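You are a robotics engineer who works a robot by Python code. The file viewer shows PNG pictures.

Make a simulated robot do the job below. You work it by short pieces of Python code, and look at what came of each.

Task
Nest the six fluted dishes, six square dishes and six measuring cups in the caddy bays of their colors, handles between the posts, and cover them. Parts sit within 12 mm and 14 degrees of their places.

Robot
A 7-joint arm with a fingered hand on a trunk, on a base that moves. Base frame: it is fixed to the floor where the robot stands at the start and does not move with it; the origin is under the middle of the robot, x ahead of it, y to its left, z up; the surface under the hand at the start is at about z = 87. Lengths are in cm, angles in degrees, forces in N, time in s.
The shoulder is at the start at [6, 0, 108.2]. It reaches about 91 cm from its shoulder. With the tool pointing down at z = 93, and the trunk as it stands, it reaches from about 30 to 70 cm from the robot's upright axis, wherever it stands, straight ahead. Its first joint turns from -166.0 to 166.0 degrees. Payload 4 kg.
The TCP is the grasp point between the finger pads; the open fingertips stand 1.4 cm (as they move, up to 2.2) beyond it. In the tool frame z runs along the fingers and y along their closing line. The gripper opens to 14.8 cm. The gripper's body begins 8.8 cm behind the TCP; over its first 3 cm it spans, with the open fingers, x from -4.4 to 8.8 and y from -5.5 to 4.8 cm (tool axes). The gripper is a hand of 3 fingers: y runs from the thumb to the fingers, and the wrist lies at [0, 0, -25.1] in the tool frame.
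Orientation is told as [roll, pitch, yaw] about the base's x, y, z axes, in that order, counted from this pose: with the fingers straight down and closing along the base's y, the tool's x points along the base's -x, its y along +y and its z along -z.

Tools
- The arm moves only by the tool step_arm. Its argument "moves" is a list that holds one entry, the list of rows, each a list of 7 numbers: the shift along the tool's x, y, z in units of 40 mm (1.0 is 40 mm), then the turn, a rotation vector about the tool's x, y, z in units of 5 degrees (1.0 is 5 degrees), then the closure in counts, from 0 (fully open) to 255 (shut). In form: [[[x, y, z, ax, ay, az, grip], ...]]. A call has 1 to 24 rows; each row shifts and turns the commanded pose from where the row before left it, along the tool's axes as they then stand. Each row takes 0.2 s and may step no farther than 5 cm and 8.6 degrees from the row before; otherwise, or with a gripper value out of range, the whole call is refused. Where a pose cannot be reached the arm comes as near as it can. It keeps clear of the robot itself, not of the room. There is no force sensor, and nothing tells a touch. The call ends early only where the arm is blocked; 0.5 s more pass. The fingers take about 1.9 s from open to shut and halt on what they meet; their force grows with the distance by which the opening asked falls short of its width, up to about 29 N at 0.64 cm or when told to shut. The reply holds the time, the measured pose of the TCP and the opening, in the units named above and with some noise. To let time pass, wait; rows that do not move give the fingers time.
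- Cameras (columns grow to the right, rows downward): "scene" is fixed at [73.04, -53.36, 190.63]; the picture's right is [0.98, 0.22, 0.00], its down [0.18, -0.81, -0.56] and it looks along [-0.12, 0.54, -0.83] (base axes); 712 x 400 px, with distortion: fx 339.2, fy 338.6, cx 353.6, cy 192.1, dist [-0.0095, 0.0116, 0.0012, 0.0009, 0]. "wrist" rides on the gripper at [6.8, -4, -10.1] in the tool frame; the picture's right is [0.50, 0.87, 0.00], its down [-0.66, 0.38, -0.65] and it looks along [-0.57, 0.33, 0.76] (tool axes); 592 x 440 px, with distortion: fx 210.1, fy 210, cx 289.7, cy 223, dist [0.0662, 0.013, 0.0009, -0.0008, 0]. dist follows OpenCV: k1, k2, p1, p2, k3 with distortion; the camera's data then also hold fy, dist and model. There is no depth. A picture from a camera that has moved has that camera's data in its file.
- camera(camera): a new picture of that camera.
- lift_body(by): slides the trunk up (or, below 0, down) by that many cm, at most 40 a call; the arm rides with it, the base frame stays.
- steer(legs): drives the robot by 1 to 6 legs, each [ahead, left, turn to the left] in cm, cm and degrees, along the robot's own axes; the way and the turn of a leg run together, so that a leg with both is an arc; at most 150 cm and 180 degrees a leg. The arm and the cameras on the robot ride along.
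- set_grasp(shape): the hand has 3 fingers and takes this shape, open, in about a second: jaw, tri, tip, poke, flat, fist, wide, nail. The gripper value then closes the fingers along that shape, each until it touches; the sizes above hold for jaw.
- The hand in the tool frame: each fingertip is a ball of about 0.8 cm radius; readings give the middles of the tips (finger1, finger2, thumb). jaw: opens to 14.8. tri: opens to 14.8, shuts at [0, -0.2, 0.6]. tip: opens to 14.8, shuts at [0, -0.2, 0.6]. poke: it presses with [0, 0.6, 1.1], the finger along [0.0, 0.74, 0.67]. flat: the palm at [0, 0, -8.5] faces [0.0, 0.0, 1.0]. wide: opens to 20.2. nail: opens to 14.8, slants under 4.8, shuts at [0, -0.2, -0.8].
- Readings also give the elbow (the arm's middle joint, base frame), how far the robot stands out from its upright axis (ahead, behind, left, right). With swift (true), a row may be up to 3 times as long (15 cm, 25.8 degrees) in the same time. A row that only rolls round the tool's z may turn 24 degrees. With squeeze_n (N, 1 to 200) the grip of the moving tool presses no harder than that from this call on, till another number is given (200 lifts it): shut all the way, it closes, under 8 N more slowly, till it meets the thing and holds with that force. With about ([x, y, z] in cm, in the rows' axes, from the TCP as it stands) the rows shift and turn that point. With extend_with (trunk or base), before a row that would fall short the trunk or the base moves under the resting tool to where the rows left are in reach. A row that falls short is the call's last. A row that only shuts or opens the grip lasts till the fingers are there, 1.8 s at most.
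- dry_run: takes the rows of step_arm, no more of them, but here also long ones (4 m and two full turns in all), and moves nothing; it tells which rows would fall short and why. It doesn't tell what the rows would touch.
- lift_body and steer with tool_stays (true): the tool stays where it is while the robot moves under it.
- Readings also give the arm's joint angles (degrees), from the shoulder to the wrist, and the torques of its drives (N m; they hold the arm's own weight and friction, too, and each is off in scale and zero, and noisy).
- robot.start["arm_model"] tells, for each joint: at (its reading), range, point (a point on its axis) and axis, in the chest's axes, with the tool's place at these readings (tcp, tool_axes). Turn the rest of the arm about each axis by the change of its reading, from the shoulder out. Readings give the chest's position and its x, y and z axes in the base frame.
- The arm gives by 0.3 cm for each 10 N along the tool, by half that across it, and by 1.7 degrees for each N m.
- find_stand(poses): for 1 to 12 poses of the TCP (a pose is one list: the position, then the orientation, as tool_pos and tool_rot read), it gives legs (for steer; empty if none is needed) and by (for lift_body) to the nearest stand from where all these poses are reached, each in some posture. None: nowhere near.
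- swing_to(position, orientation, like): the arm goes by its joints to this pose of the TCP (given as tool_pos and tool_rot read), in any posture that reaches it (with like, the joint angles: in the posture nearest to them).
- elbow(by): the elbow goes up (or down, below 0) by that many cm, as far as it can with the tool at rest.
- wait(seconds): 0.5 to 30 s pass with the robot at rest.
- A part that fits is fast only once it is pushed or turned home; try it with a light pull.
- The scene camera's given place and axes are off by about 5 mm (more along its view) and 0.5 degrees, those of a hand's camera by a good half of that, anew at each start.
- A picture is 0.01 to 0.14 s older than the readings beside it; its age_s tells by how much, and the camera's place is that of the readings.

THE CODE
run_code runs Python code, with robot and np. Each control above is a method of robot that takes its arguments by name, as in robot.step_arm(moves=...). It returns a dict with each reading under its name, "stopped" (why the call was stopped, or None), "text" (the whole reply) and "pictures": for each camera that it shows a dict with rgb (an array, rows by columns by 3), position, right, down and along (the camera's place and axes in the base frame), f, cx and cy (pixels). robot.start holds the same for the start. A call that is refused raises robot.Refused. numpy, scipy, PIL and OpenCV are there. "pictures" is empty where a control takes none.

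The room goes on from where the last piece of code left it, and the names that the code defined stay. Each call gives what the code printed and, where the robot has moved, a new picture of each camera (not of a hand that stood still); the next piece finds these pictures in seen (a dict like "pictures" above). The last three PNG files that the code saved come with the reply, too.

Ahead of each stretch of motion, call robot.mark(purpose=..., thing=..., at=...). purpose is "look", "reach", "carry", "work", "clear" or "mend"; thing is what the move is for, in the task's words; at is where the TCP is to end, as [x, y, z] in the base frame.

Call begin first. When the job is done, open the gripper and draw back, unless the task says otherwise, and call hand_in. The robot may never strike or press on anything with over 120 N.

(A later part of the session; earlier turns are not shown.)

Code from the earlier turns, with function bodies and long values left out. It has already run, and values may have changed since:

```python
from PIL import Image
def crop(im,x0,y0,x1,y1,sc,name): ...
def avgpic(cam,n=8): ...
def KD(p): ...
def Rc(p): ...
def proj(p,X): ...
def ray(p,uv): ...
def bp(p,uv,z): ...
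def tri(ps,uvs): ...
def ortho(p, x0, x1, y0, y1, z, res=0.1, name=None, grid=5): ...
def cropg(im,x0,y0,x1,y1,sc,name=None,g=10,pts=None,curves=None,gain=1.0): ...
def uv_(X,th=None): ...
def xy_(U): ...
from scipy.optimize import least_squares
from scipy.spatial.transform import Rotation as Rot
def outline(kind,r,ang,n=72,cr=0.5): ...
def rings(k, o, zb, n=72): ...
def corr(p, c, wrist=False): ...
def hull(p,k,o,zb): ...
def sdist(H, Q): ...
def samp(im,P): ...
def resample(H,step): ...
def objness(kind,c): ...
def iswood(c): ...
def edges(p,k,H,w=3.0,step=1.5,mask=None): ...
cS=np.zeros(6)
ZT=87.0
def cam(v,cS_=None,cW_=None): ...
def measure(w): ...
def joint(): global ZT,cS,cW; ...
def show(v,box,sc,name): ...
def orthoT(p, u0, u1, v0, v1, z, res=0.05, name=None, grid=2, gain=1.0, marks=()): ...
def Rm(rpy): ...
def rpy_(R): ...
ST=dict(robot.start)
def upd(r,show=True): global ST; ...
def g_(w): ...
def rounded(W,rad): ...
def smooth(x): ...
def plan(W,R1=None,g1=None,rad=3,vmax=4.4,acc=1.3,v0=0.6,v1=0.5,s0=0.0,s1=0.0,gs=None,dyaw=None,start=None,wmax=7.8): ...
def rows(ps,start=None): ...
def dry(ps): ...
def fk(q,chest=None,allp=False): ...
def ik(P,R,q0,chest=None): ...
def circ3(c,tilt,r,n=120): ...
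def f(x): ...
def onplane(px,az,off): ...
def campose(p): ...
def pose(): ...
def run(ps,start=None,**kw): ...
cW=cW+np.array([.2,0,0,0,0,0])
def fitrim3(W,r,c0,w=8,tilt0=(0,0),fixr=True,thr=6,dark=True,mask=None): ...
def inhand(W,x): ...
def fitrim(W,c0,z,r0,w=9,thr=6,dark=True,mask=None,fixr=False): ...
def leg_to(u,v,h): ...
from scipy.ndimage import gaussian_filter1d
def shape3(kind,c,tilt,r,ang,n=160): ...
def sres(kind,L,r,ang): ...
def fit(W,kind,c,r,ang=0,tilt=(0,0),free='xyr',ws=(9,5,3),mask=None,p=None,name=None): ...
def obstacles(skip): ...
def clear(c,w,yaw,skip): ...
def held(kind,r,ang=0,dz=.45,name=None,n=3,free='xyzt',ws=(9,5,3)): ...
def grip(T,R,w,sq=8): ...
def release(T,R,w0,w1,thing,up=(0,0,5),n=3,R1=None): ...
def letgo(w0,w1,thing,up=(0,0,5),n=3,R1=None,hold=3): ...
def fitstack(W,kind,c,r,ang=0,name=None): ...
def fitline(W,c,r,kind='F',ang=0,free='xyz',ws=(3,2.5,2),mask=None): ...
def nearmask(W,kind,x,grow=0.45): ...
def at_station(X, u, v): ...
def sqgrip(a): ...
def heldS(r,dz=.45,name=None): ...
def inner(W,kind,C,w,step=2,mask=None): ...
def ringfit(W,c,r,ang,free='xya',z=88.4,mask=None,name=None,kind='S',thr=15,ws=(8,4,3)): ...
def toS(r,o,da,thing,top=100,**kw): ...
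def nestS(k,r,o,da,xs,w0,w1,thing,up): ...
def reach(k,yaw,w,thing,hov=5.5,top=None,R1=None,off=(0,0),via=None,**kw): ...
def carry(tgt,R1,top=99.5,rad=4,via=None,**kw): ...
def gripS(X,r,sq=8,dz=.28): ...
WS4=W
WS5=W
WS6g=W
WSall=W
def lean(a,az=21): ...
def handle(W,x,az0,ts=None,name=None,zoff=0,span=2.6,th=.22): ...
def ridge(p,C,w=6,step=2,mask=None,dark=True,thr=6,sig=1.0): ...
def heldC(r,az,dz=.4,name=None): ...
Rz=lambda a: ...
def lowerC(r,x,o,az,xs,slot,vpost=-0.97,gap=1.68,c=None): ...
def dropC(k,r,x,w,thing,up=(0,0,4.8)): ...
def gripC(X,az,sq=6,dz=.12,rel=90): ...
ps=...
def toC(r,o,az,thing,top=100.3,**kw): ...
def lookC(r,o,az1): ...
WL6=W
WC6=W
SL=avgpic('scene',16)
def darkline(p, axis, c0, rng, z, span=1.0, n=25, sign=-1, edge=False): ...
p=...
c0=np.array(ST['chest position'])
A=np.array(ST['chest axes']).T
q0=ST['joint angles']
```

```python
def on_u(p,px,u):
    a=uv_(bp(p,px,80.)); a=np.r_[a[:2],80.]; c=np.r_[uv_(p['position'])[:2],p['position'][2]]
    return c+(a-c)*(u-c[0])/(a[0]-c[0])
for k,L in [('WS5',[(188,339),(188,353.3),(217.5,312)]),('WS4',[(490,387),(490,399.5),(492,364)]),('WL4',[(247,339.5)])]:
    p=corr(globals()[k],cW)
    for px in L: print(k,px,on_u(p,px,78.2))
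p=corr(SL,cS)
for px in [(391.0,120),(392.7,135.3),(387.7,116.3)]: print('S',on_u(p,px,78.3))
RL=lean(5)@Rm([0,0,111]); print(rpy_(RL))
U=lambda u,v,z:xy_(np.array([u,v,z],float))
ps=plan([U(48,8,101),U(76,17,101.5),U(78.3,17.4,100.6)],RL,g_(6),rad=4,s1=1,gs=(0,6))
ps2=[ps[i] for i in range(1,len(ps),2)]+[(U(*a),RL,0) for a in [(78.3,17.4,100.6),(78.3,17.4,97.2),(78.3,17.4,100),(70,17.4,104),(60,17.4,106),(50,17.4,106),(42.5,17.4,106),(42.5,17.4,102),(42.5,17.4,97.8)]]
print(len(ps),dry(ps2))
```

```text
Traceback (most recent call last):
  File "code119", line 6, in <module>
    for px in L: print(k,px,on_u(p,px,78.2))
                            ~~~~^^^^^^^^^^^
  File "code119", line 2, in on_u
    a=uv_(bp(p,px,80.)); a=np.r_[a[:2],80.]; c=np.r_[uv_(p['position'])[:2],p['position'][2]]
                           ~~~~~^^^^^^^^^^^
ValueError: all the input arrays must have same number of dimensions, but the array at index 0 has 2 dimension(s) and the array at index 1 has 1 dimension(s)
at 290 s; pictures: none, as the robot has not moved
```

```python
def on_u(p,px,u):
    a=np.r_[uv_(np.ravel(bp(p,px,80.)))[:2],80.]; c=np.r_[uv_(p['position'])[:2],p['position'][2]]
    return c+(a-c)*(u-c[0])/(a[0]-c[0])
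for k,L in [('WS5',[(188,339),(188,353.3),(217.5,312)]),('WS4',[(490,387),(490,399.5),(492,364)]),('WL4',[(247,339.5)])]:
    p=corr(globals()[k],cW)
    for px in L: print(k,px,on_u(p,px,78.2))
p=corr(SL,cS)
for px in [(391.0,120),(392.7,135.3),(387.7,116.3)]: print('S',on_u(p,px,78.3))
RL=lean(5)@Rm([0,0,111]); print(rpy_(RL))
U=lambda u,v,z:xy_(np.array([u,v,z],float))
ps=plan([U(48,8,101),U(76,17,101.5),U(78.3,17.4,100.6)],RL,g_(6),rad=4,s1=1,gs=(0,6))
ps2=[ps[i] for i in range(1,len(ps),2)]+[(U(*a),RL,0) for a in [(78.3,17.4,100.6),(78.3,17.4,97.2),(78.3,17.4,100),(70,17.4,104),(60,17.4,106),(50,17.4,106),(42.5,17.4,106),(42.5,17.4,102),(42.5,17.4,97.8)]]
print(len(ps),dry(ps2))
```

```text
WS5 (188, 339) [78.2  20.   96.58]
WS5 (188, 353.3) [78.2  20.49 97.89]
WS5 (217.5, 312) [78.2  22.26 93.47]
WS4 (490, 387) [78.2  19.81 96.5 ]
WS4 (490, 399.5) [78.2  18.63 97.87]
WS4 (492, 364) [78.2  22.57 93.58]
WL4 (247, 339.5) [78.2  21.66 93.24]
S [78.3  16.99 96.64]
S [78.3  12.23 93.1 ]
S [78.3  22.03 93.83]
[ -5.   0. 111.]
12 every row is in reach
fingertips at the last pose, as now bent (base frame): [[33.0, 27.8, 97.1], [30.6, 33.9, 97.1], [37.1, 32.9, 97.6]]
at 290 s; pictures: scene, wrist
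```

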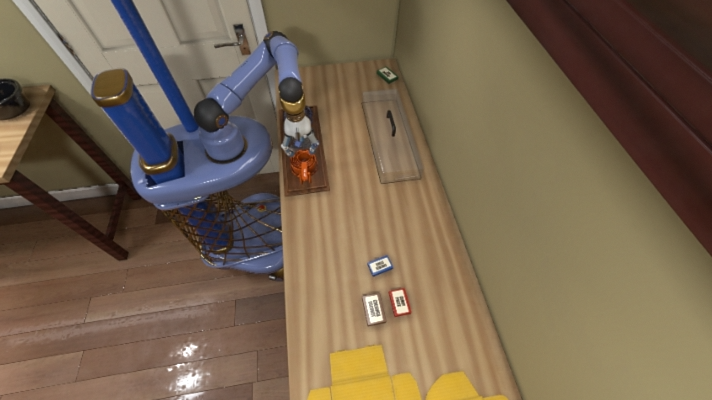

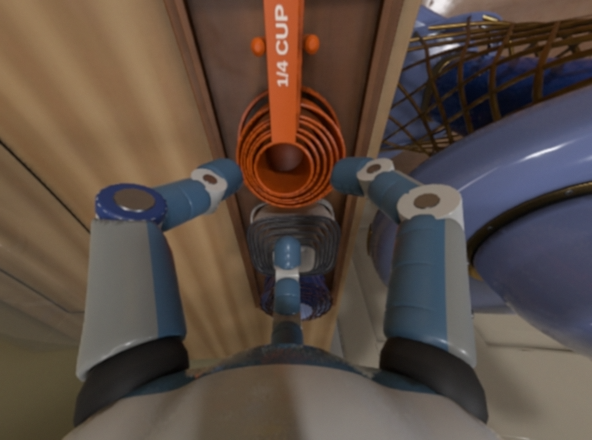

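```python
BAR=U(78.2,17.38,97.2); Tg=BAR-RL@np.array([0,-0.45,0.5]); print(uv_(Tg),Tg)
robot.mark(purpose='reach',thing='cover',at=[float(a) for a in Tg])
Th=Tg-RL@np.array([0,0,3.7])
ps=plan([U(47,7.8,101.8),np.r_[xy_((74,16.4)),102.2],Th],RL,g_(5.3),rad=4,s1=1,gs=(2,6))
t=dry(ps+[(Tg,RL,0)]); print(t); assert t.startswith('every')
run(ps)
WH=avgpic('wrist',6); p=corr(WH,cW)
orthoT(p,66,90,-8,43,ZT,0.04,'a.png',grid=1,gain=1.4)
orthoT(p,72,85,9,26,97.2,0.016,'b.png',grid=1,gain=1.6); print(uv_(p['position']))
```

```text
[77.71 17.38 97.66] [66.32 44.07 97.66]
every row is in reach
fingertips at the last pose, as now bent (base frame): [[65.9, 40.3, 96.9], [63.5, 46.5, 96.9], [70.0, 45.4, 97.4]]
t 292.7 pos [66.08, 43.72, 101.29] uv [77.36 17.14] rot [-4.7, -0.1, 110.8] w 5.23 stop None 
  tips [[3.0, 1.81, 0.63], [-2.96, 1.64, 0.62], [0.03, -3.47, 0.62]] q [-12.4, 72.6, -90.5, 43.7, 80.2, 98.4, 157.7] base [1.72, 18.4, 30.8] trunk [-51.8, 7.2]
  cam pose [ 66.06  43.72 101.28] [ -4.97  -0.07 110.67] err [ 0.05 -0.24 -0.07] g 164
[ 80.27  10.1  111.9 ]
at 293 s; pictures: scene, wrist, a.png, b.png
```

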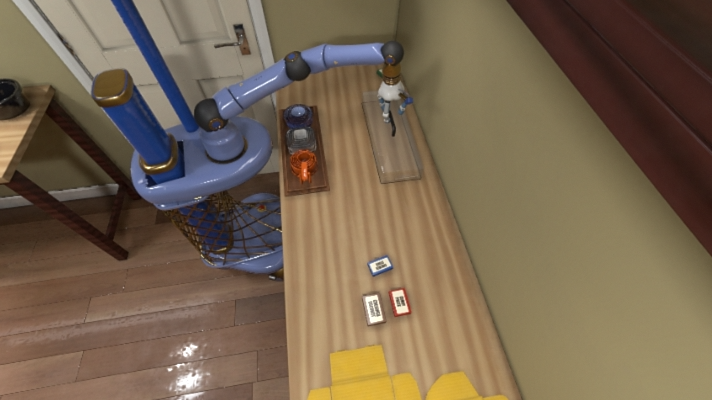

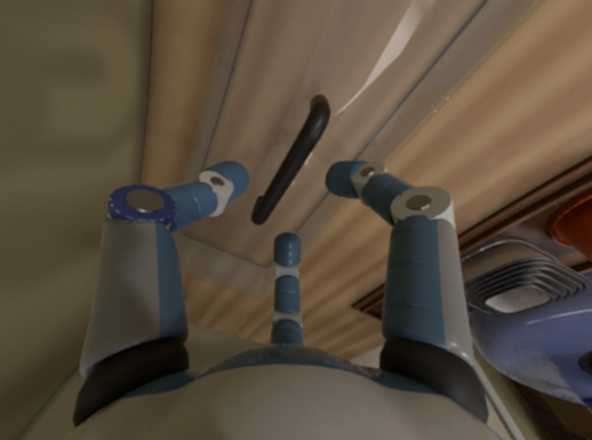

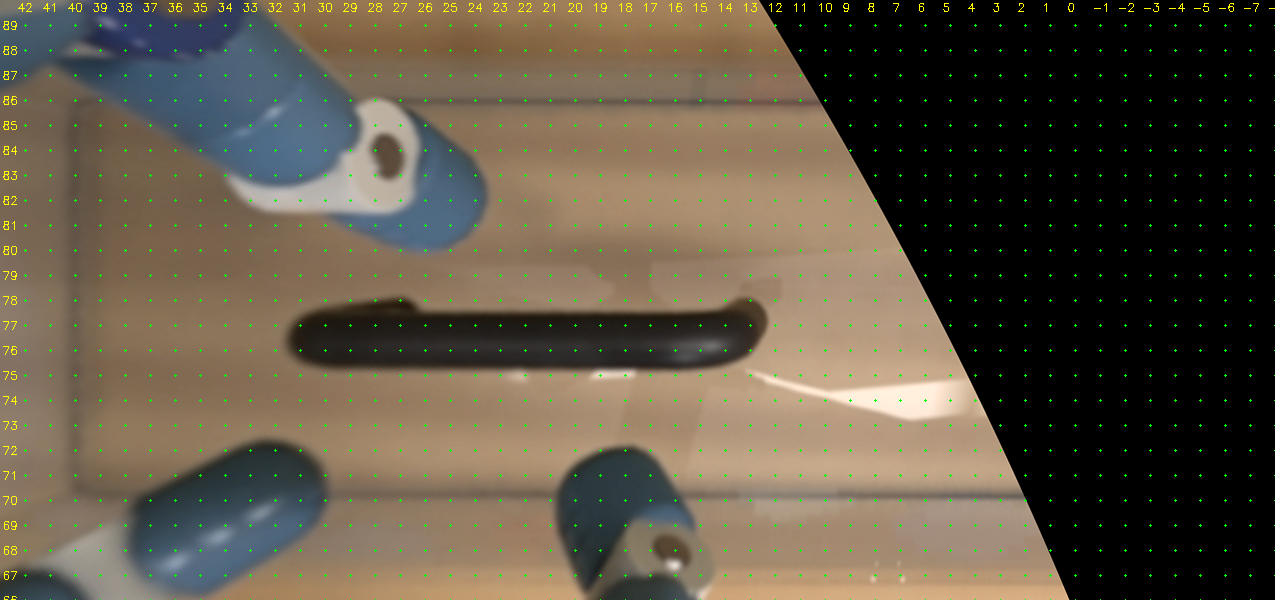

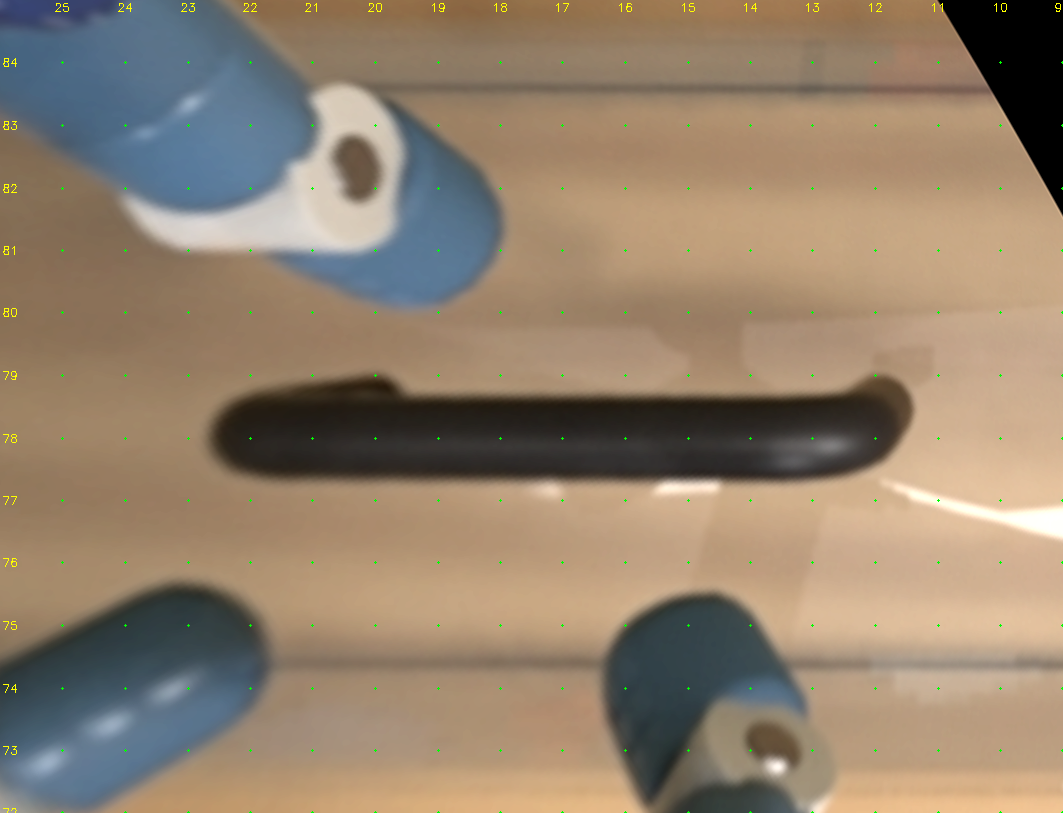

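```python
p=corr(WH,cW)
for ax,c0,rg in [(0,70.2,(3,15)),(0,70.2,(21.5,29)),(0,86,(11,26)),(1,39.8,(72,84))]: darkline(p,ax,c0,rg,ZT,span=.9)
darkline(p,0,78.65,(14,18.5),97.2,span=.4,edge=True,sign=1); darkline(p,0,77.35,(14,21),97.2,span=.4,edge=True,sign=-1)
SC0=avgpic('scene',16)
orthoT(corr(SC0,cS),31,54,-9,44,88.4,0.04,'a.png',grid=1,gain=1.6)
cropg(SC0['rgb'],272,98,338,202,10,'b.png',g=0,gain=1.5)
orthoT(p,31,54,5,44,88.4,0.035,'c.png',grid=1,gain=2.4)
```

```text
u=70.21 at 9.0  slope 0.12 deg  n 24 res 0.007
   u=70.25 at 25.2  slope -0.16 deg  n 25 res 0.007
   u=85.94 at 18.5  slope 0.23 deg  n 24 res 0.006
   v=40.05 at 78.0  slope 0.12 deg  n 23 res 0.016
   u=78.67 at 16.2  slope 0.23 deg  n 25 res 0.006
   u=77.33 at 17.5  slope 0.22 deg  n 25 res 0.008
at 293 s; pictures: a.png, b.png, c.png
```

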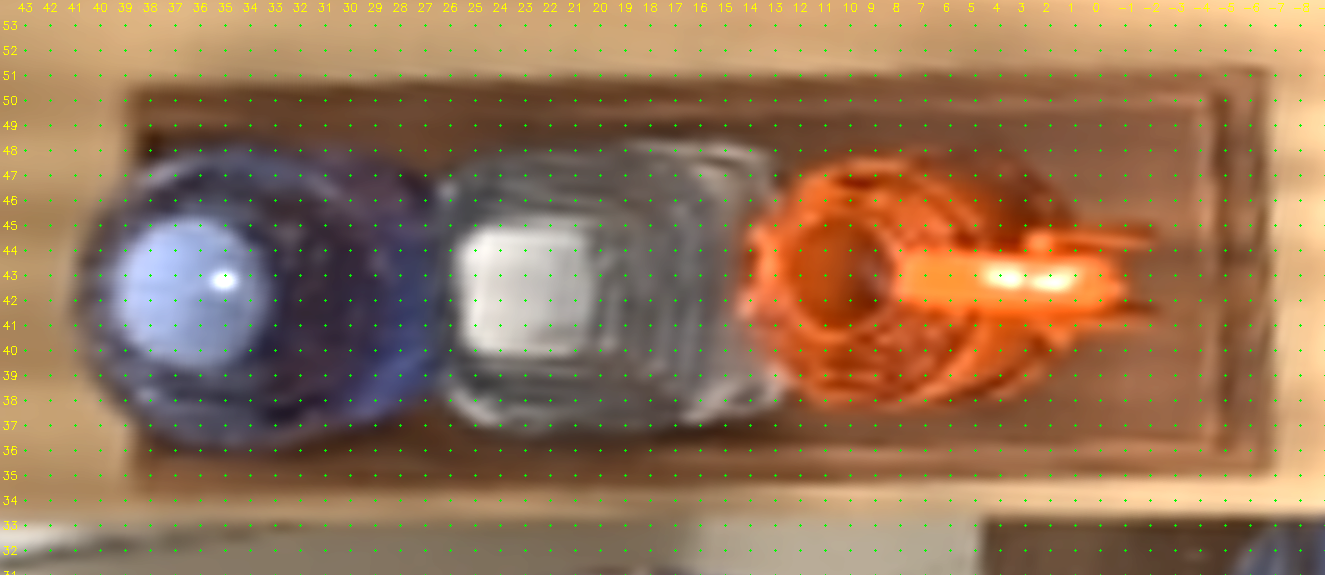

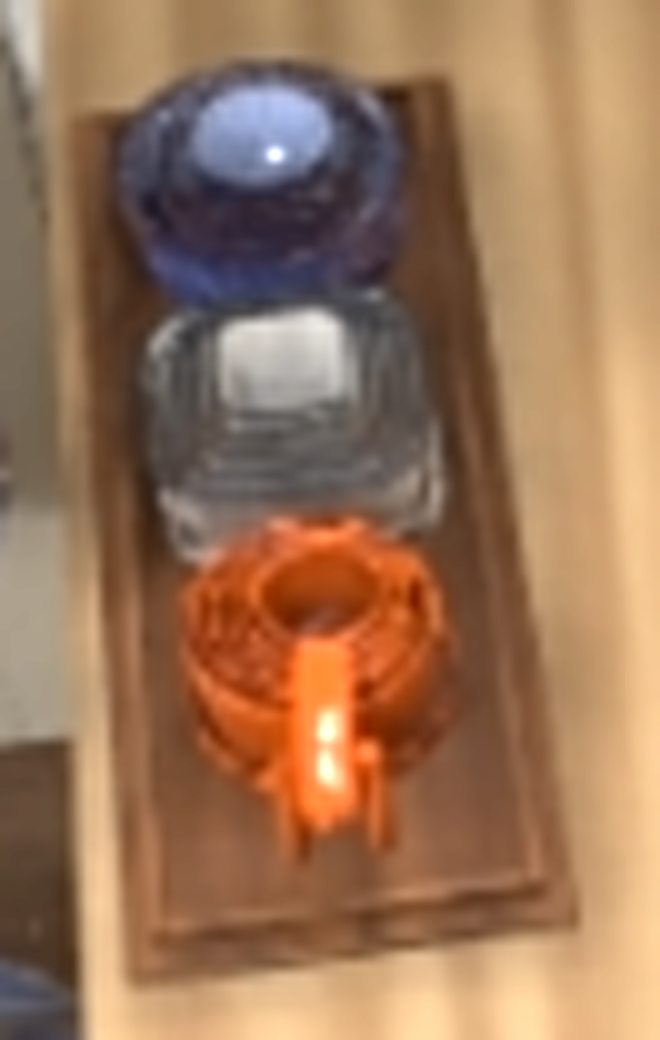

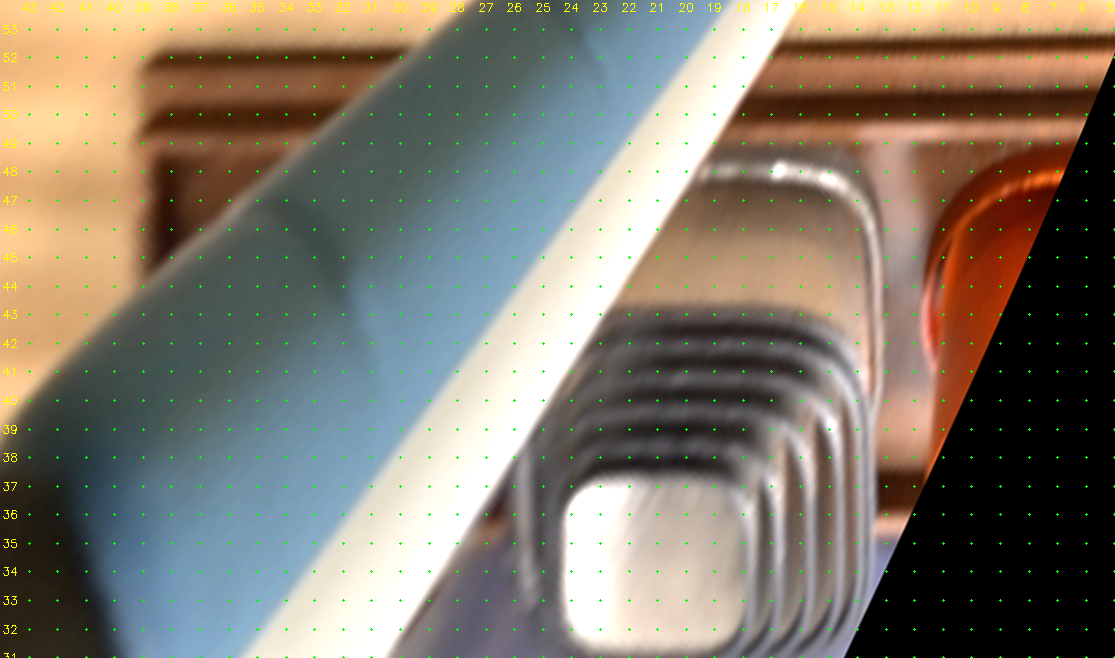

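```python
BAR=U(78.03,17.4,97.1); RL=lean(5)@Rm([0,0,110.85]); Tg=BAR-RL@np.array([0,-0.5,0.38])
ps=plan([Tg-RL@np.array([0,0,2.0]),Tg],RL,g_(4.4),vmax=1.8,v0=.4,v1=0.3,s1=1.5,gs=(0,1.5),rad=.5)
ps+=[(Tg,RL,g_(2.8)),(Tg,RL,g_(0.9))]
run(ps,squeeze_n=20)
WG=avgpic('wrist',8); p=corr(WG,cW); print(ST['fingertips'],WG['r'])
orthoT(p,66,90,-2,43,ZT,0.04,'a.png',grid=1,gain=1.6)
orthoT(p,72,85,9,26,97.1,0.016,'b.png',grid=1,gain=1.6); print(uv_(p['position']))
for ax,c0,rg in [(0,70.2,(3,11)),(0,86,(11,24)),(1,39.8,(72,80))]: darkline(p,ax,c0,rg,ZT,span=.9)
```

```text
t 295.6 pos [66.27, 44.2, 97.42] uv [77.71 17.52] rot [-4.9, -0.3, 111.1] w 2.38 stop None 
  tips [[0.62, 0.65, 0.13], [-0.58, 0.66, 0.1], [-0.05, -1.64, 0.44]] q [-14.5, 75.2, -88.7, 47.9, 80.3, 94.5, 155.6] base [1.72, 18.4, 30.8] trunk [-51.8, 7.2]
  cam pose [66.2  44.27 97.42] [ -5.05  -0.08 111.13] err [ 0.08  0.25 -0.02] g 239
[[0.62, 0.65, 0.13], [-0.58, 0.66, 0.1], [-0.05, -1.64, 0.44]] {'stopped': None, 'taken': ''}
[ 80.63  10.59 108.04]
   u=70.36 at 7.0  slope 0.07 deg  n 23 res 0.008
   u=86.08 at 17.5  slope 0.16 deg  n 23 res 0.008
   v=40.05 at 76.0  slope 0.17 deg  n 25 res 0.017
at 296 s; pictures: scene, wrist, a.png, b.png
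```

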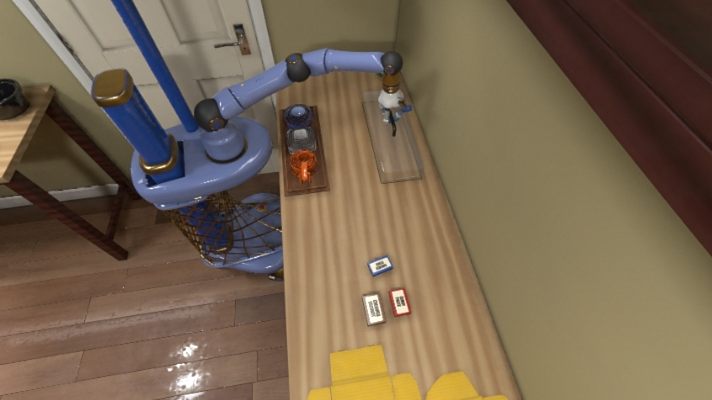

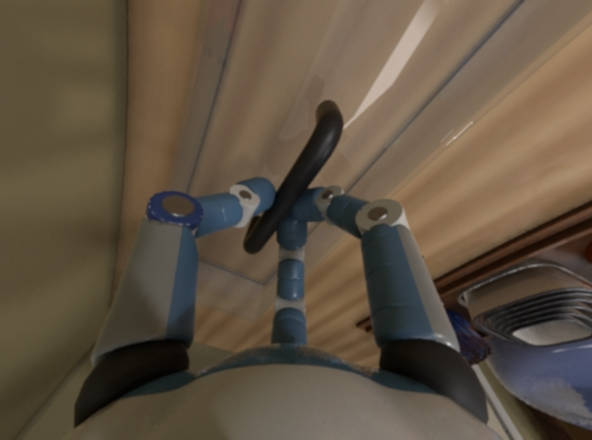

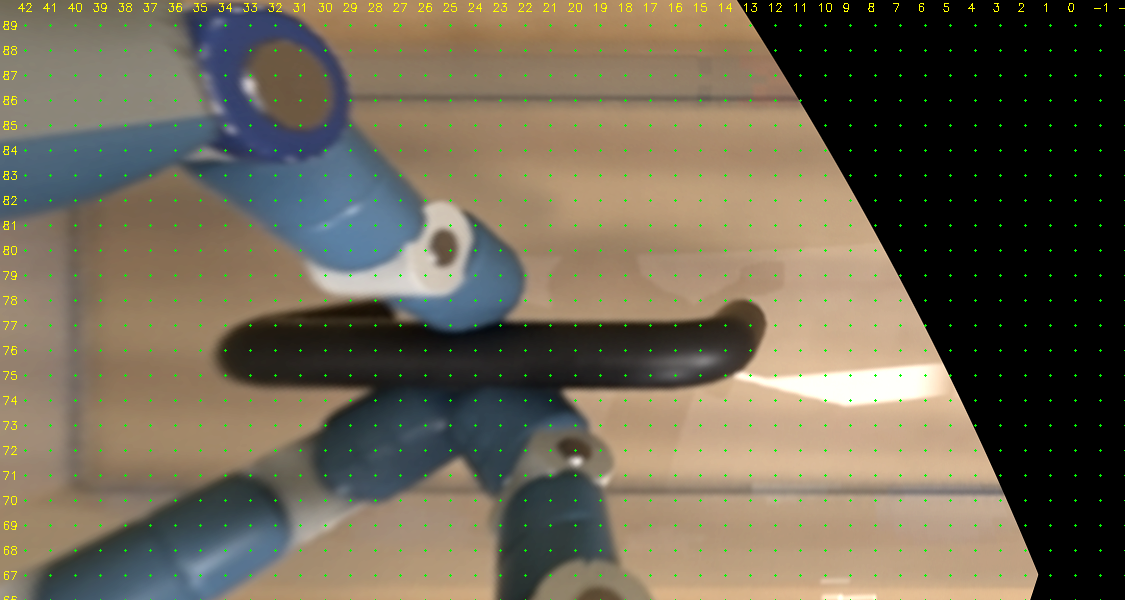

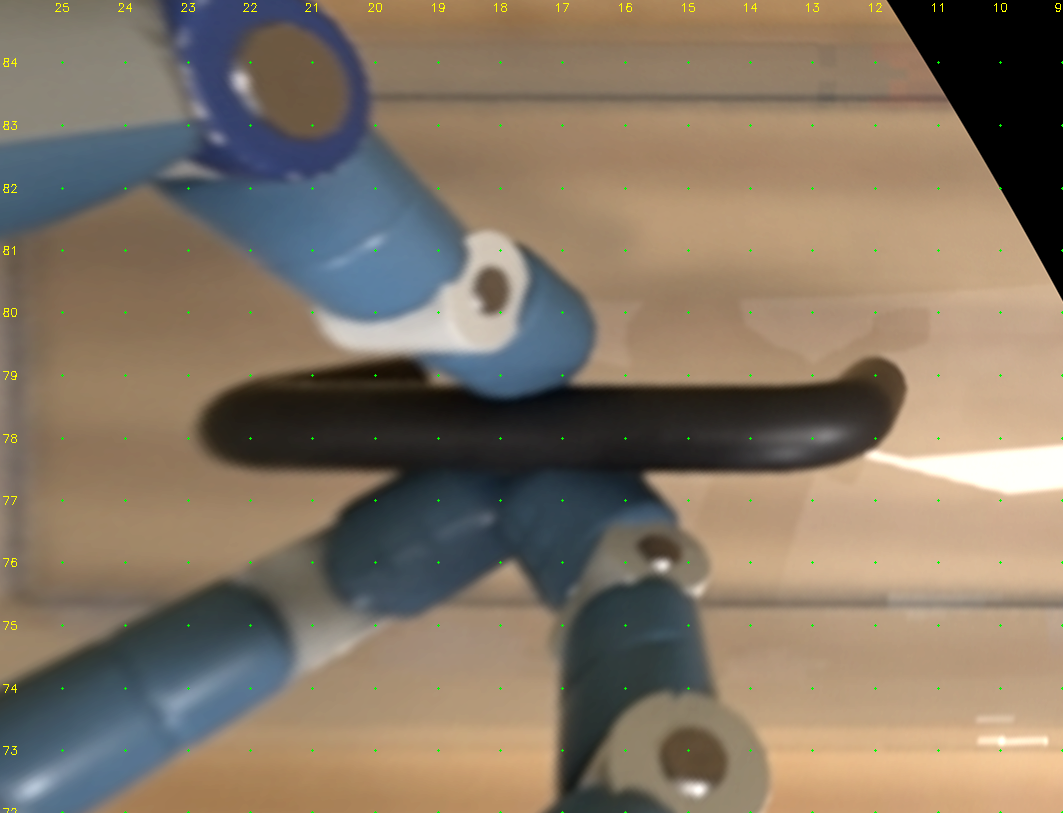

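```python
PG,RG_=campose(WG); SG=avgpic('scene',12)
thing='cover'
CAD=np.array([42.53,17.5])
robot.mark(purpose='carry',thing=thing,at=[float(a) for a in U(42.0,17.6,98.1)])
P,R=pose()
ps=plan([P+[0,0,2.0],P+np.r_[xy_((-.6,0)),3.6]],R,vmax=1.2,v0=.25,v1=.4,acc=.5,rad=1,start=(P,R))
run(ps,start=(P,R))
WU=avgpic('wrist',8); SU=avgpic('scene',12)
a=cropg(WG['rgb'],180,60,440,320,3,g=20,gain=1.8); b=cropg(WU['rgb'],180,60,440,320,3,g=20,gain=1.8)
Image.fromarray(np.hstack([a,b])).save('a.png')
a=cropg(SG['rgb'],350,70,435,195,7,g=10,gain=1.2); b=cropg(SU['rgb'],350,70,435,195,7,g=10,gain=1.2)
Image.fromarray(np.hstack([a,b])).save('b.png')
P1,R1=campose(WU); dz=P1[2]-PG[2]; print(dz)
orthoT(corr(WU,cW),66,90,-2,43,ZT+dz,0.04,'c.png',grid=1,gain=1.6)
```

```text
t 297.0 pos [65.77, 43.96, 101.1] uv [77.16 17.47] rot [-4.9, -0.3, 111.1] w 2.31 stop None 
  tips [[0.62, 0.65, 0.13], [-0.58, 0.66, 0.1], [-0.05, -1.64, 0.44]] q [-13.8, 73.0, -91.3, 45.8, 80.6, 98.3, 156.4] base [1.72, 18.4, 30.8] trunk [-51.8, 7.2]
  cam pose [ 65.68  44.07 101.07] [ -4.96  -0.13 111.17] err [0.05 0.01 0.05] g 239
3.650543508846823
at 297 s; pictures: scene, wrist, a.png, b.png, c.png
```

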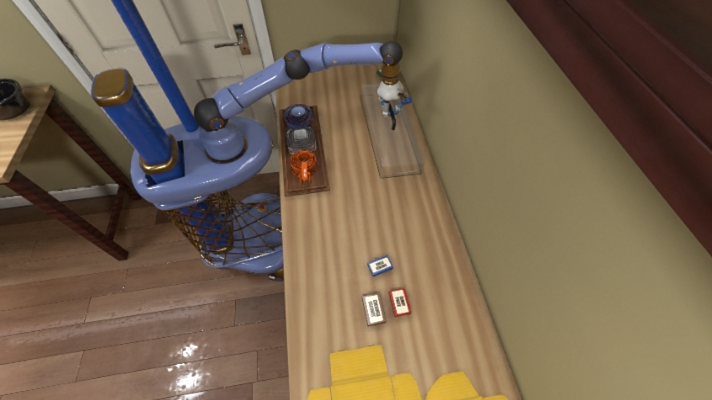

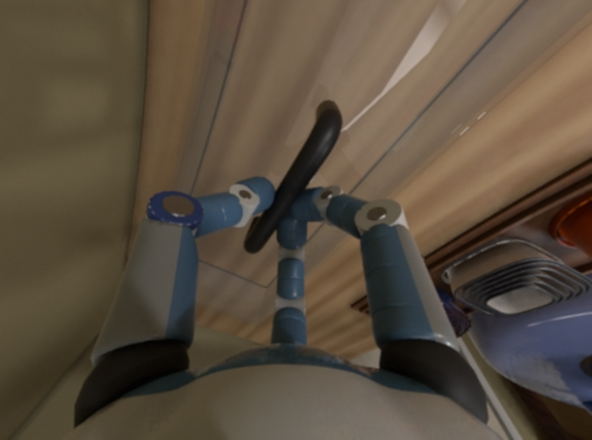

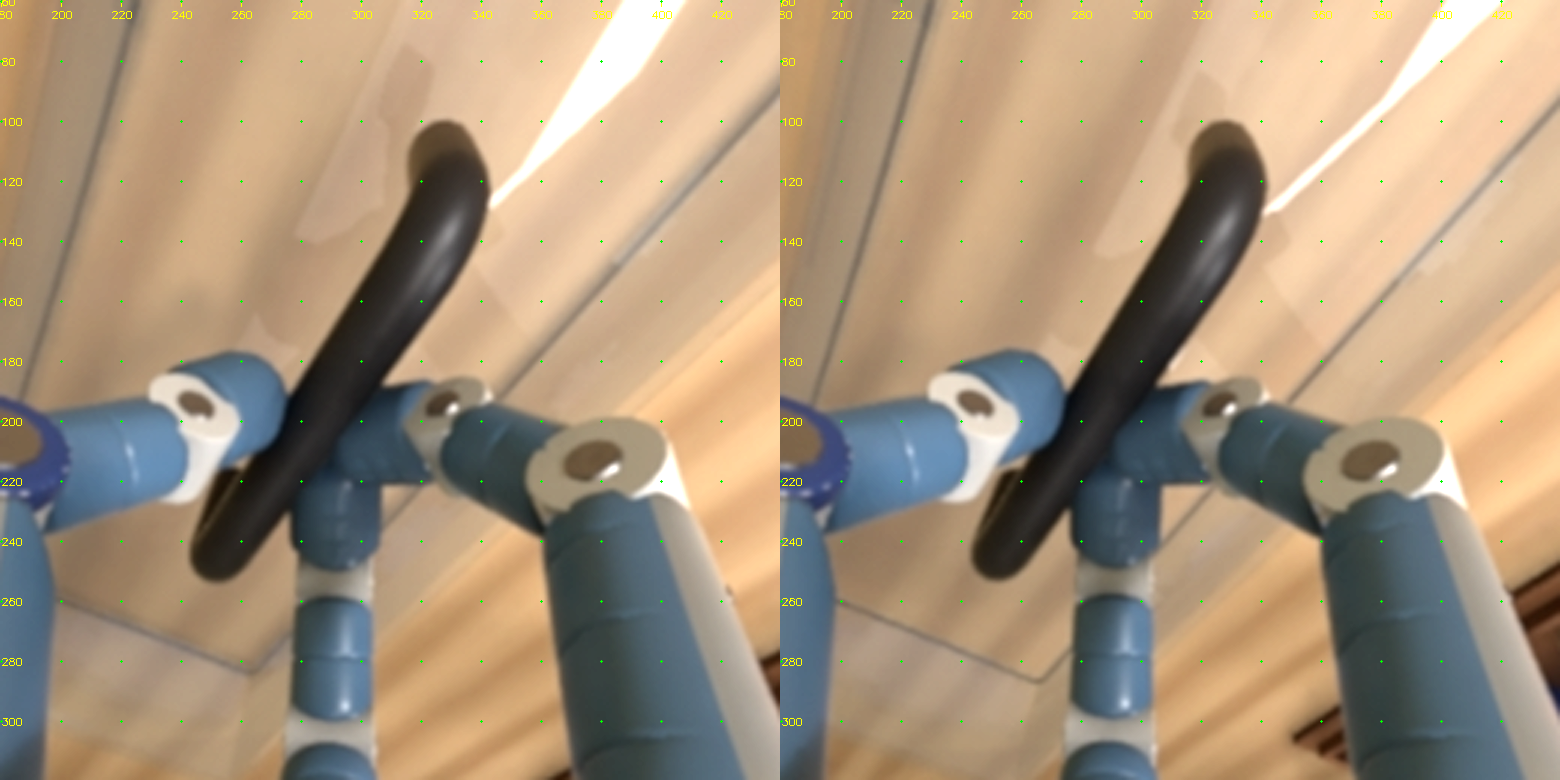

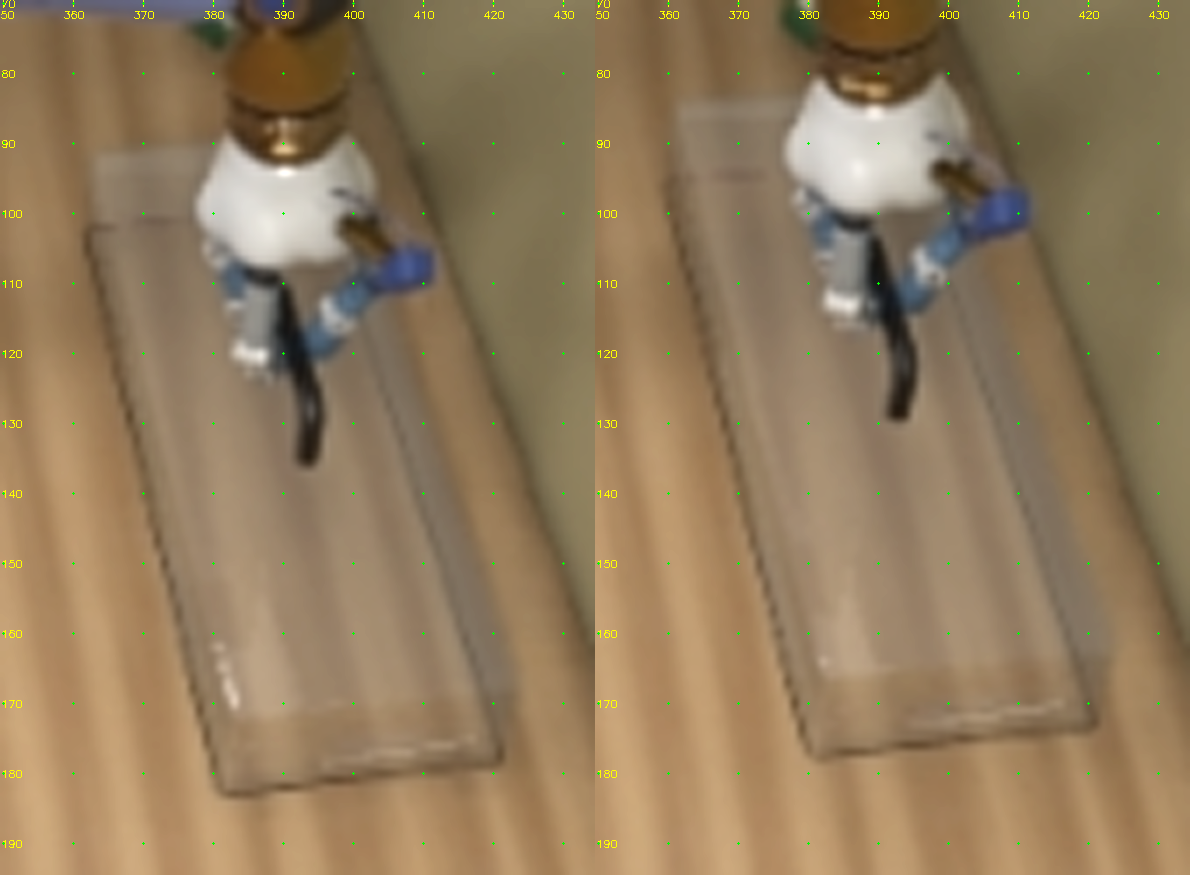

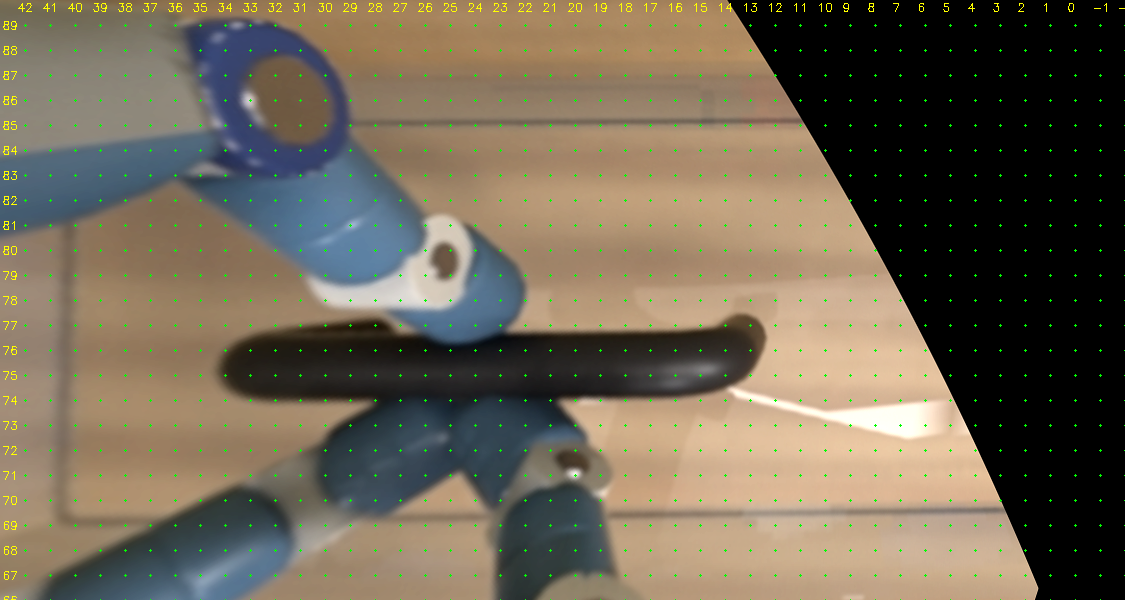

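```python
LW,LL,HB=15.72,44.6,10.3
def lidT(x):  # x: u,v,z of the rim's middle, turns about u, v, z (deg)
    return np.array(x[:3],float),Rot.from_rotvec(np.radians(x[3:6])).as_matrix()
def lidP(x,A):
    c,R=lidT(x); return xy_(np.atleast_2d(A)@R.T+c)
def lidobs(p,x,segs,span=5):
    im=p.get('rgbf',p['rgb']).astype(np.float32); obs=[]; s=np.arange(-span,span+.01,.1)
    for kind,a,b,n in segs:
        a=np.array(a,float); b=np.array(b,float); d=(b-a)/np.linalg.norm(b-a)
        for t in np.linspace(0,1,n):
            A=a+(b-a)*t; q=proj(p,lidP(x,[A,A+d*.3])); e=(q[1]-q[0])/np.linalg.norm(q[1]-q[0]); nn=np.array([-e[1],e[0]])
            if kind=='bar':
                ss=np.arange(-18,18,.1); f=sum(samp(im,q[0]+nn*ss[:,None]+e*k).sum(1) for k in(-1,0,1)); g=gaussian_filter1d(f,8,order=1)
                off=(ss[np.argmin(g)]+ss[np.argmax(g)])/2; obs.append((A,q[0]+nn*off,nn,1.)); continue
            Q=q[0]+nn*s[:,None]
            if Q.min()<2 or Q[:,0].max()>im.shape[1]-3 or Q[:,1].max()>im.shape[0]-3: continue
            se=np.arange(-span-4,span+4.01,.1)
            f=np.log(sum(samp(im,q[0]+nn*se[:,None]+e*k).sum(1) for k in(-2,-1,0,1,2))+30); g=gaussian_filter1d(f,9,order=2)[40:40+len(s)]
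            j=np.argmax(g)
            if 0<j<len(s)-1: obs.append((A,q[0]+nn*s[j],nn,1.))
    return obs
def lidfit(ps,x0,free=range(6),spans=(6,3,2),name=None,box=None):
    x=np.array(x0,float); free=list(free)
    for sp in spans:
        OB=[(p,lidobs(p,x,sg,sp)) for p,sg in ps]
        def res(y):
            z=x.copy(); z[free]=y
            return np.concatenate([((proj(p,lidP(z,[o_[0] for o_ in ob]))-np.array([o_[1] for o_ in ob]))*np.array([o_[2] for o_ in ob])).sum(1) for p,ob in OB])
        s=least_squares(res,x[free],loss='cauchy',f_scale=.3); x[free]=s.x
    print('  lid',np.round(x,2),'n',len(s.fun),'res %.2f'%np.median(np.abs(s.fun)))
    if name:
        p,ob=OB[0]; C=np.concatenate([np.linspace(a,b,12) for a,b in zip(CN,np.roll(CN,-1,0))])
        cropg(p['rgb'],*(box or (150,0,560,340)),3 if box is None else 8,name,g=0,pts=[o_[1] for o_ in ob][::2],curves=[proj(p,lidP(x,C[((lidP(x,C)-p['position'])@p['along'])>8]))],gain=1.7)
    return x
h,l=LW/2,LL/2
CN=np.array([[-h,-l,0],[-h,l,0],[h,l,0],[h,-l,0]])
SW=[('l',(-h,-13.5,0),(-h,-.5,0),26),('l',(-h,7,0),(-h,11,0),6),('l',(-h,18.5,0),(-h,21,0),5),('l',(h,-5.5,0),(h,10,0),26),('l',(-h+1,l,0),(2.5,l,0),14),('bar',(0,-3.3,HB),(0,-2,HB),6),('bar',(0,2.9,HB),(0,3.3,HB),0)]
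SS=[('l',(-h,-l+1,0),(-h,l-1,0),40),('l',(-h+1,-l,0),(h-1,-l,0),20),('l',(h,-l+1,0),(h,-3,0),18)]
x0=[78.22,17.6,ZT,0,0,0]
xg=lidfit([(corr(WG,cW),SW)],x0,free=[0,1,5]); xg6=lidfit([(corr(WG,cW),SW)],xg,name='a.png')
xu=lidfit([(corr(WU,cW),SW)],xg6+[-.7,0,3.6,0,0,0],name='b.png')
print(uv_(PG),uv_(P1))
xsg=lidfit([(corr(SG,cS),SS)],x0,free=[0,1,5],spans=(3,2))
xsu=lidfit([(corr(SU,cS),SS)],xu-xg6+xsg,free=[0,1,5],spans=(3,2),name='c.png',box=(350,70,435,195))
```

```text
lid [78.23 17.74 86.79  0.    0.   -0.15] n 83 res 0.10
  lid [78.22 17.81 86.78 -0.06 -0.3  -0.18] n 83 res 0.01
  lid [77.36 17.8  90.39  0.63  1.64  0.46] n 81 res 0.01
[77.66 17.61 97.42] [ 77.11  17.6  101.07]
  lid [78.59 17.23 86.79  0.    0.   -0.05] n 78 res 0.09
  lid [77.74 17.29 90.4   0.69  1.94  0.45] n 78 res 0.10
at 297 s; pictures: a.png, b.png, c.png
```

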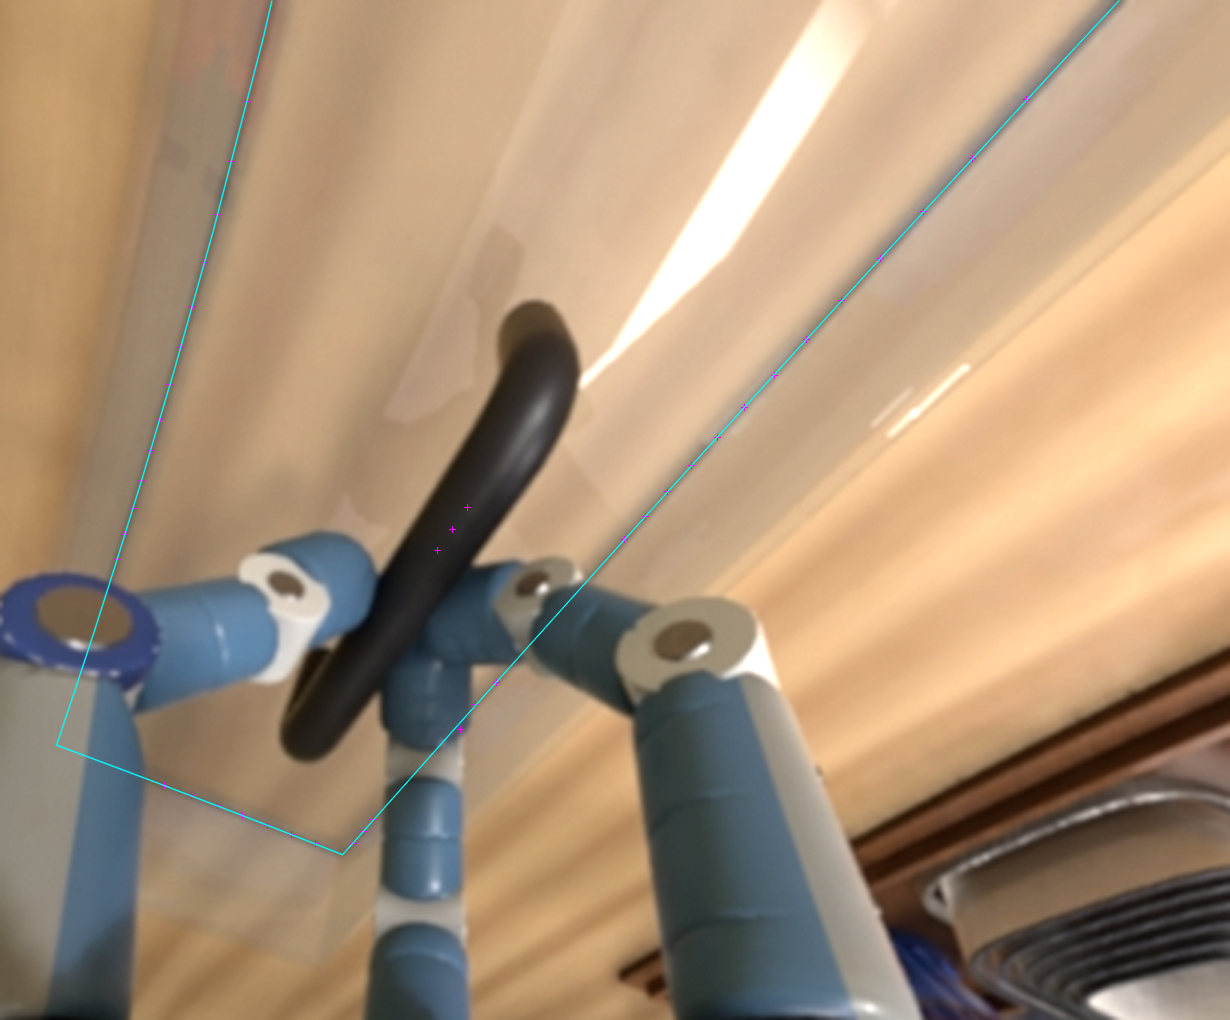

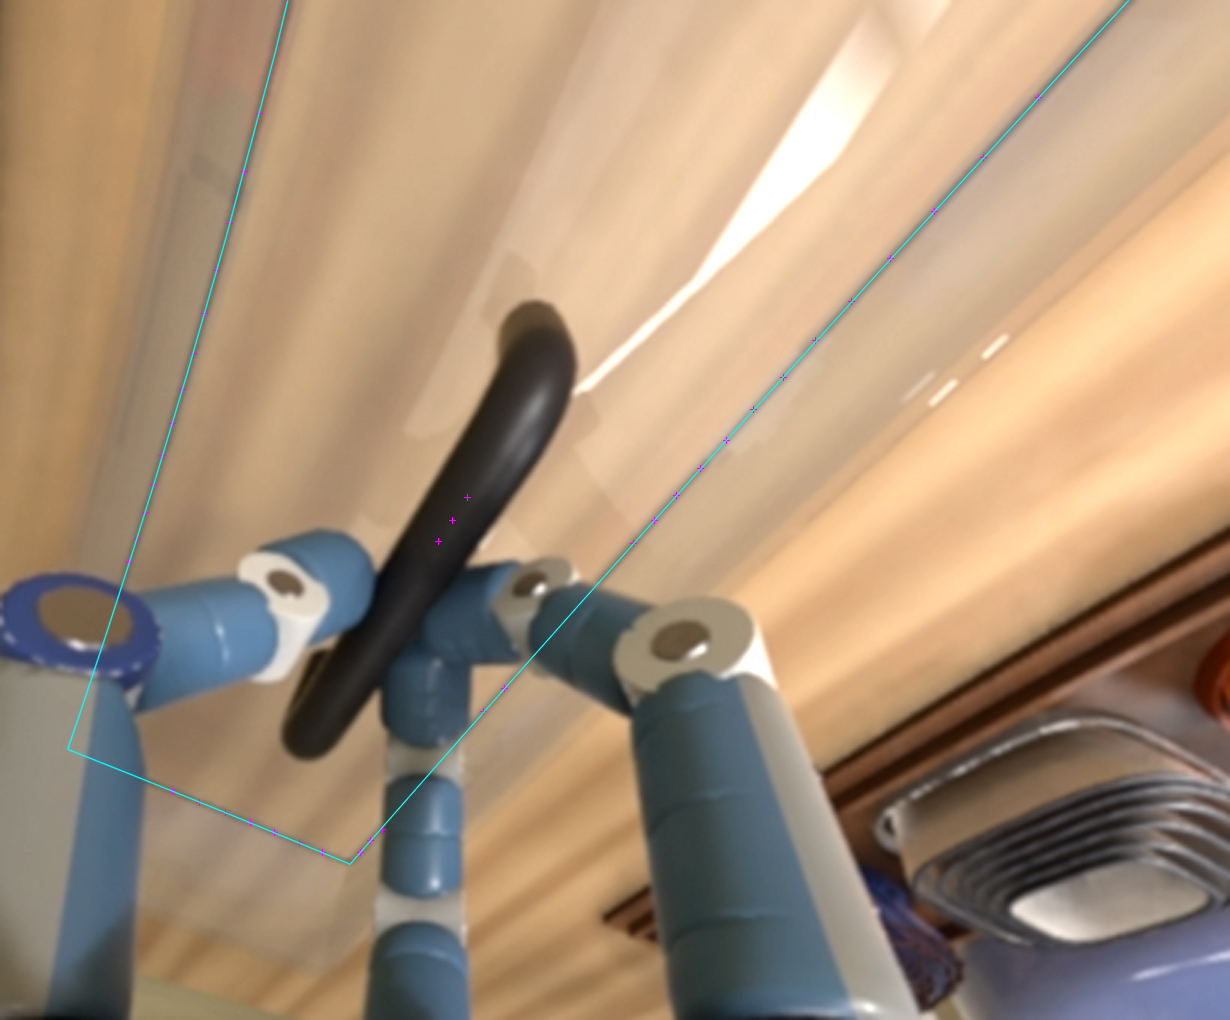

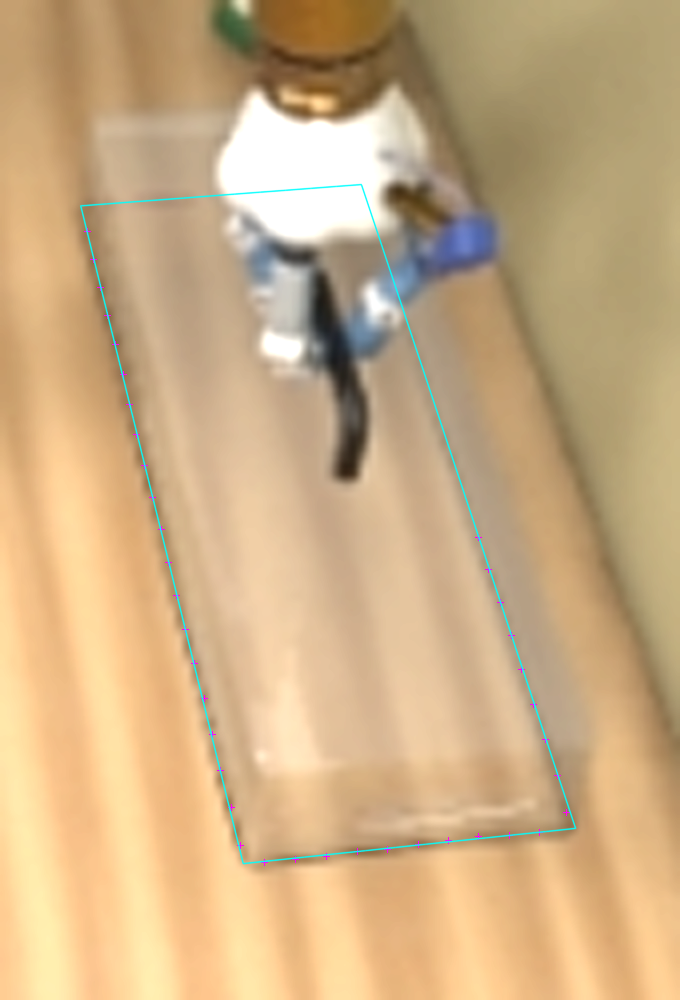

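```python
RU=Rot.from_euler('z',21,degrees=True).as_matrix()
def tool_for(W,x,xt):
    # tool pose that takes the lid from x (seen in W) to xt
    P,R=campose(W); c,Rl=lidT(x); ct,Rt=lidT(xt); D=RU@Rt@Rl.T@RU.T
    return xy_(ct)+D@(P-xy_(c)),D@R
xt=np.array([42.53,17.8,94.7,-0.06,-0.3,0.75])
T,Rt=tool_for(WU,xu,xt); print(uv_(T),rpy_(Rt))
P,R=pose(); top=T[2]+1.5
ps=plan([np.r_[(P+(T-P)*.27)[:2],top],np.r_[T[:2],top],T],Rt,rad=4,vmax=3.0,acc=.55,v0=.4,v1=.3,s0=0,s1=3,start=(P,R))
print(len(ps)); print(np.array([uv_(q[0]) for q in ps]))
T2,_=tool_for(WU,xu,xt*[1,1,0,1,1,1]+[0,0,87.3,0,0,0])
t=dry(ps+[(T2,Rt,239)]); print(t); assert t.startswith('every')
run(ps,start=(P,R))
WO=avgpic('wrist',8); SO=avgpic('scene',12)
xo=lidfit([(corr(WO,cW),SW)],xt,name='a.png')
orthoT(corr(WO,cW),31,54,0,44,88.4,0.035,'b.png',grid=1,gain=1.8)
cropg(SO['rgb'],265,75,345,205,8,'c.png',g=0,gain=1.4)
```

```text
[ 41.92  17.73 105.37] [ -6.9    0.56 111.46]
18
[[ 76.56  17.61 101.41]
 [ 75.55  17.61 102.02]
 [ 74.1   17.61 102.9 ]
 [ 72.15  17.62 103.97]
 [ 69.63  17.63 105.06]
 [ 66.85  17.64 105.95]
 [ 63.98  17.65 106.54]
 [ 61.07  17.66 106.83]
 [ 58.14  17.67 106.87]
 [ 55.21  17.68 106.87]
 [ 52.29  17.69 106.87]
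 [ 49.61  17.7  106.87]
 [ 47.3   17.71 106.83]
 [ 45.36  17.72 106.73]
 [ 43.79  17.72 106.57]
 [ 42.61  17.73 106.31]
 [ 41.94  17.73 105.84]
 [ 41.92  17.73 105.37]]
every row is in reach
fingertips at the last pose, as now bent (base frame): [[32.3, 30.8, 97.8], [31.9, 31.9, 97.8], [34.3, 32.2, 97.8]]
t 300.9 pos [32.6, 31.54, 105.31] uv [41.74 17.76] rot [-6.9, 0.5, 111.2] w 2.26 stop None 
  tips [[0.5, 0.7, 0.1], [-0.58, 0.66, 0.1], [-0.05, -1.64, 0.44]] q [-68.2, 64.9, -125.9, 132.7, 53.7, 92.7, 114.8] base [1.72, 18.4, 30.8] trunk [-51.8, 7.2]
  cam pose [ 32.79  31.59 105.31] [ -7.07   0.37 111.26] err [ 0.01  0.01 -0.06] g 239
  lid [42.23 18.1  94.5   1.99  1.52 -0.11] n 81 res 0.05
at 301 s; pictures: scene, wrist, a.png, b.png, c.png
```

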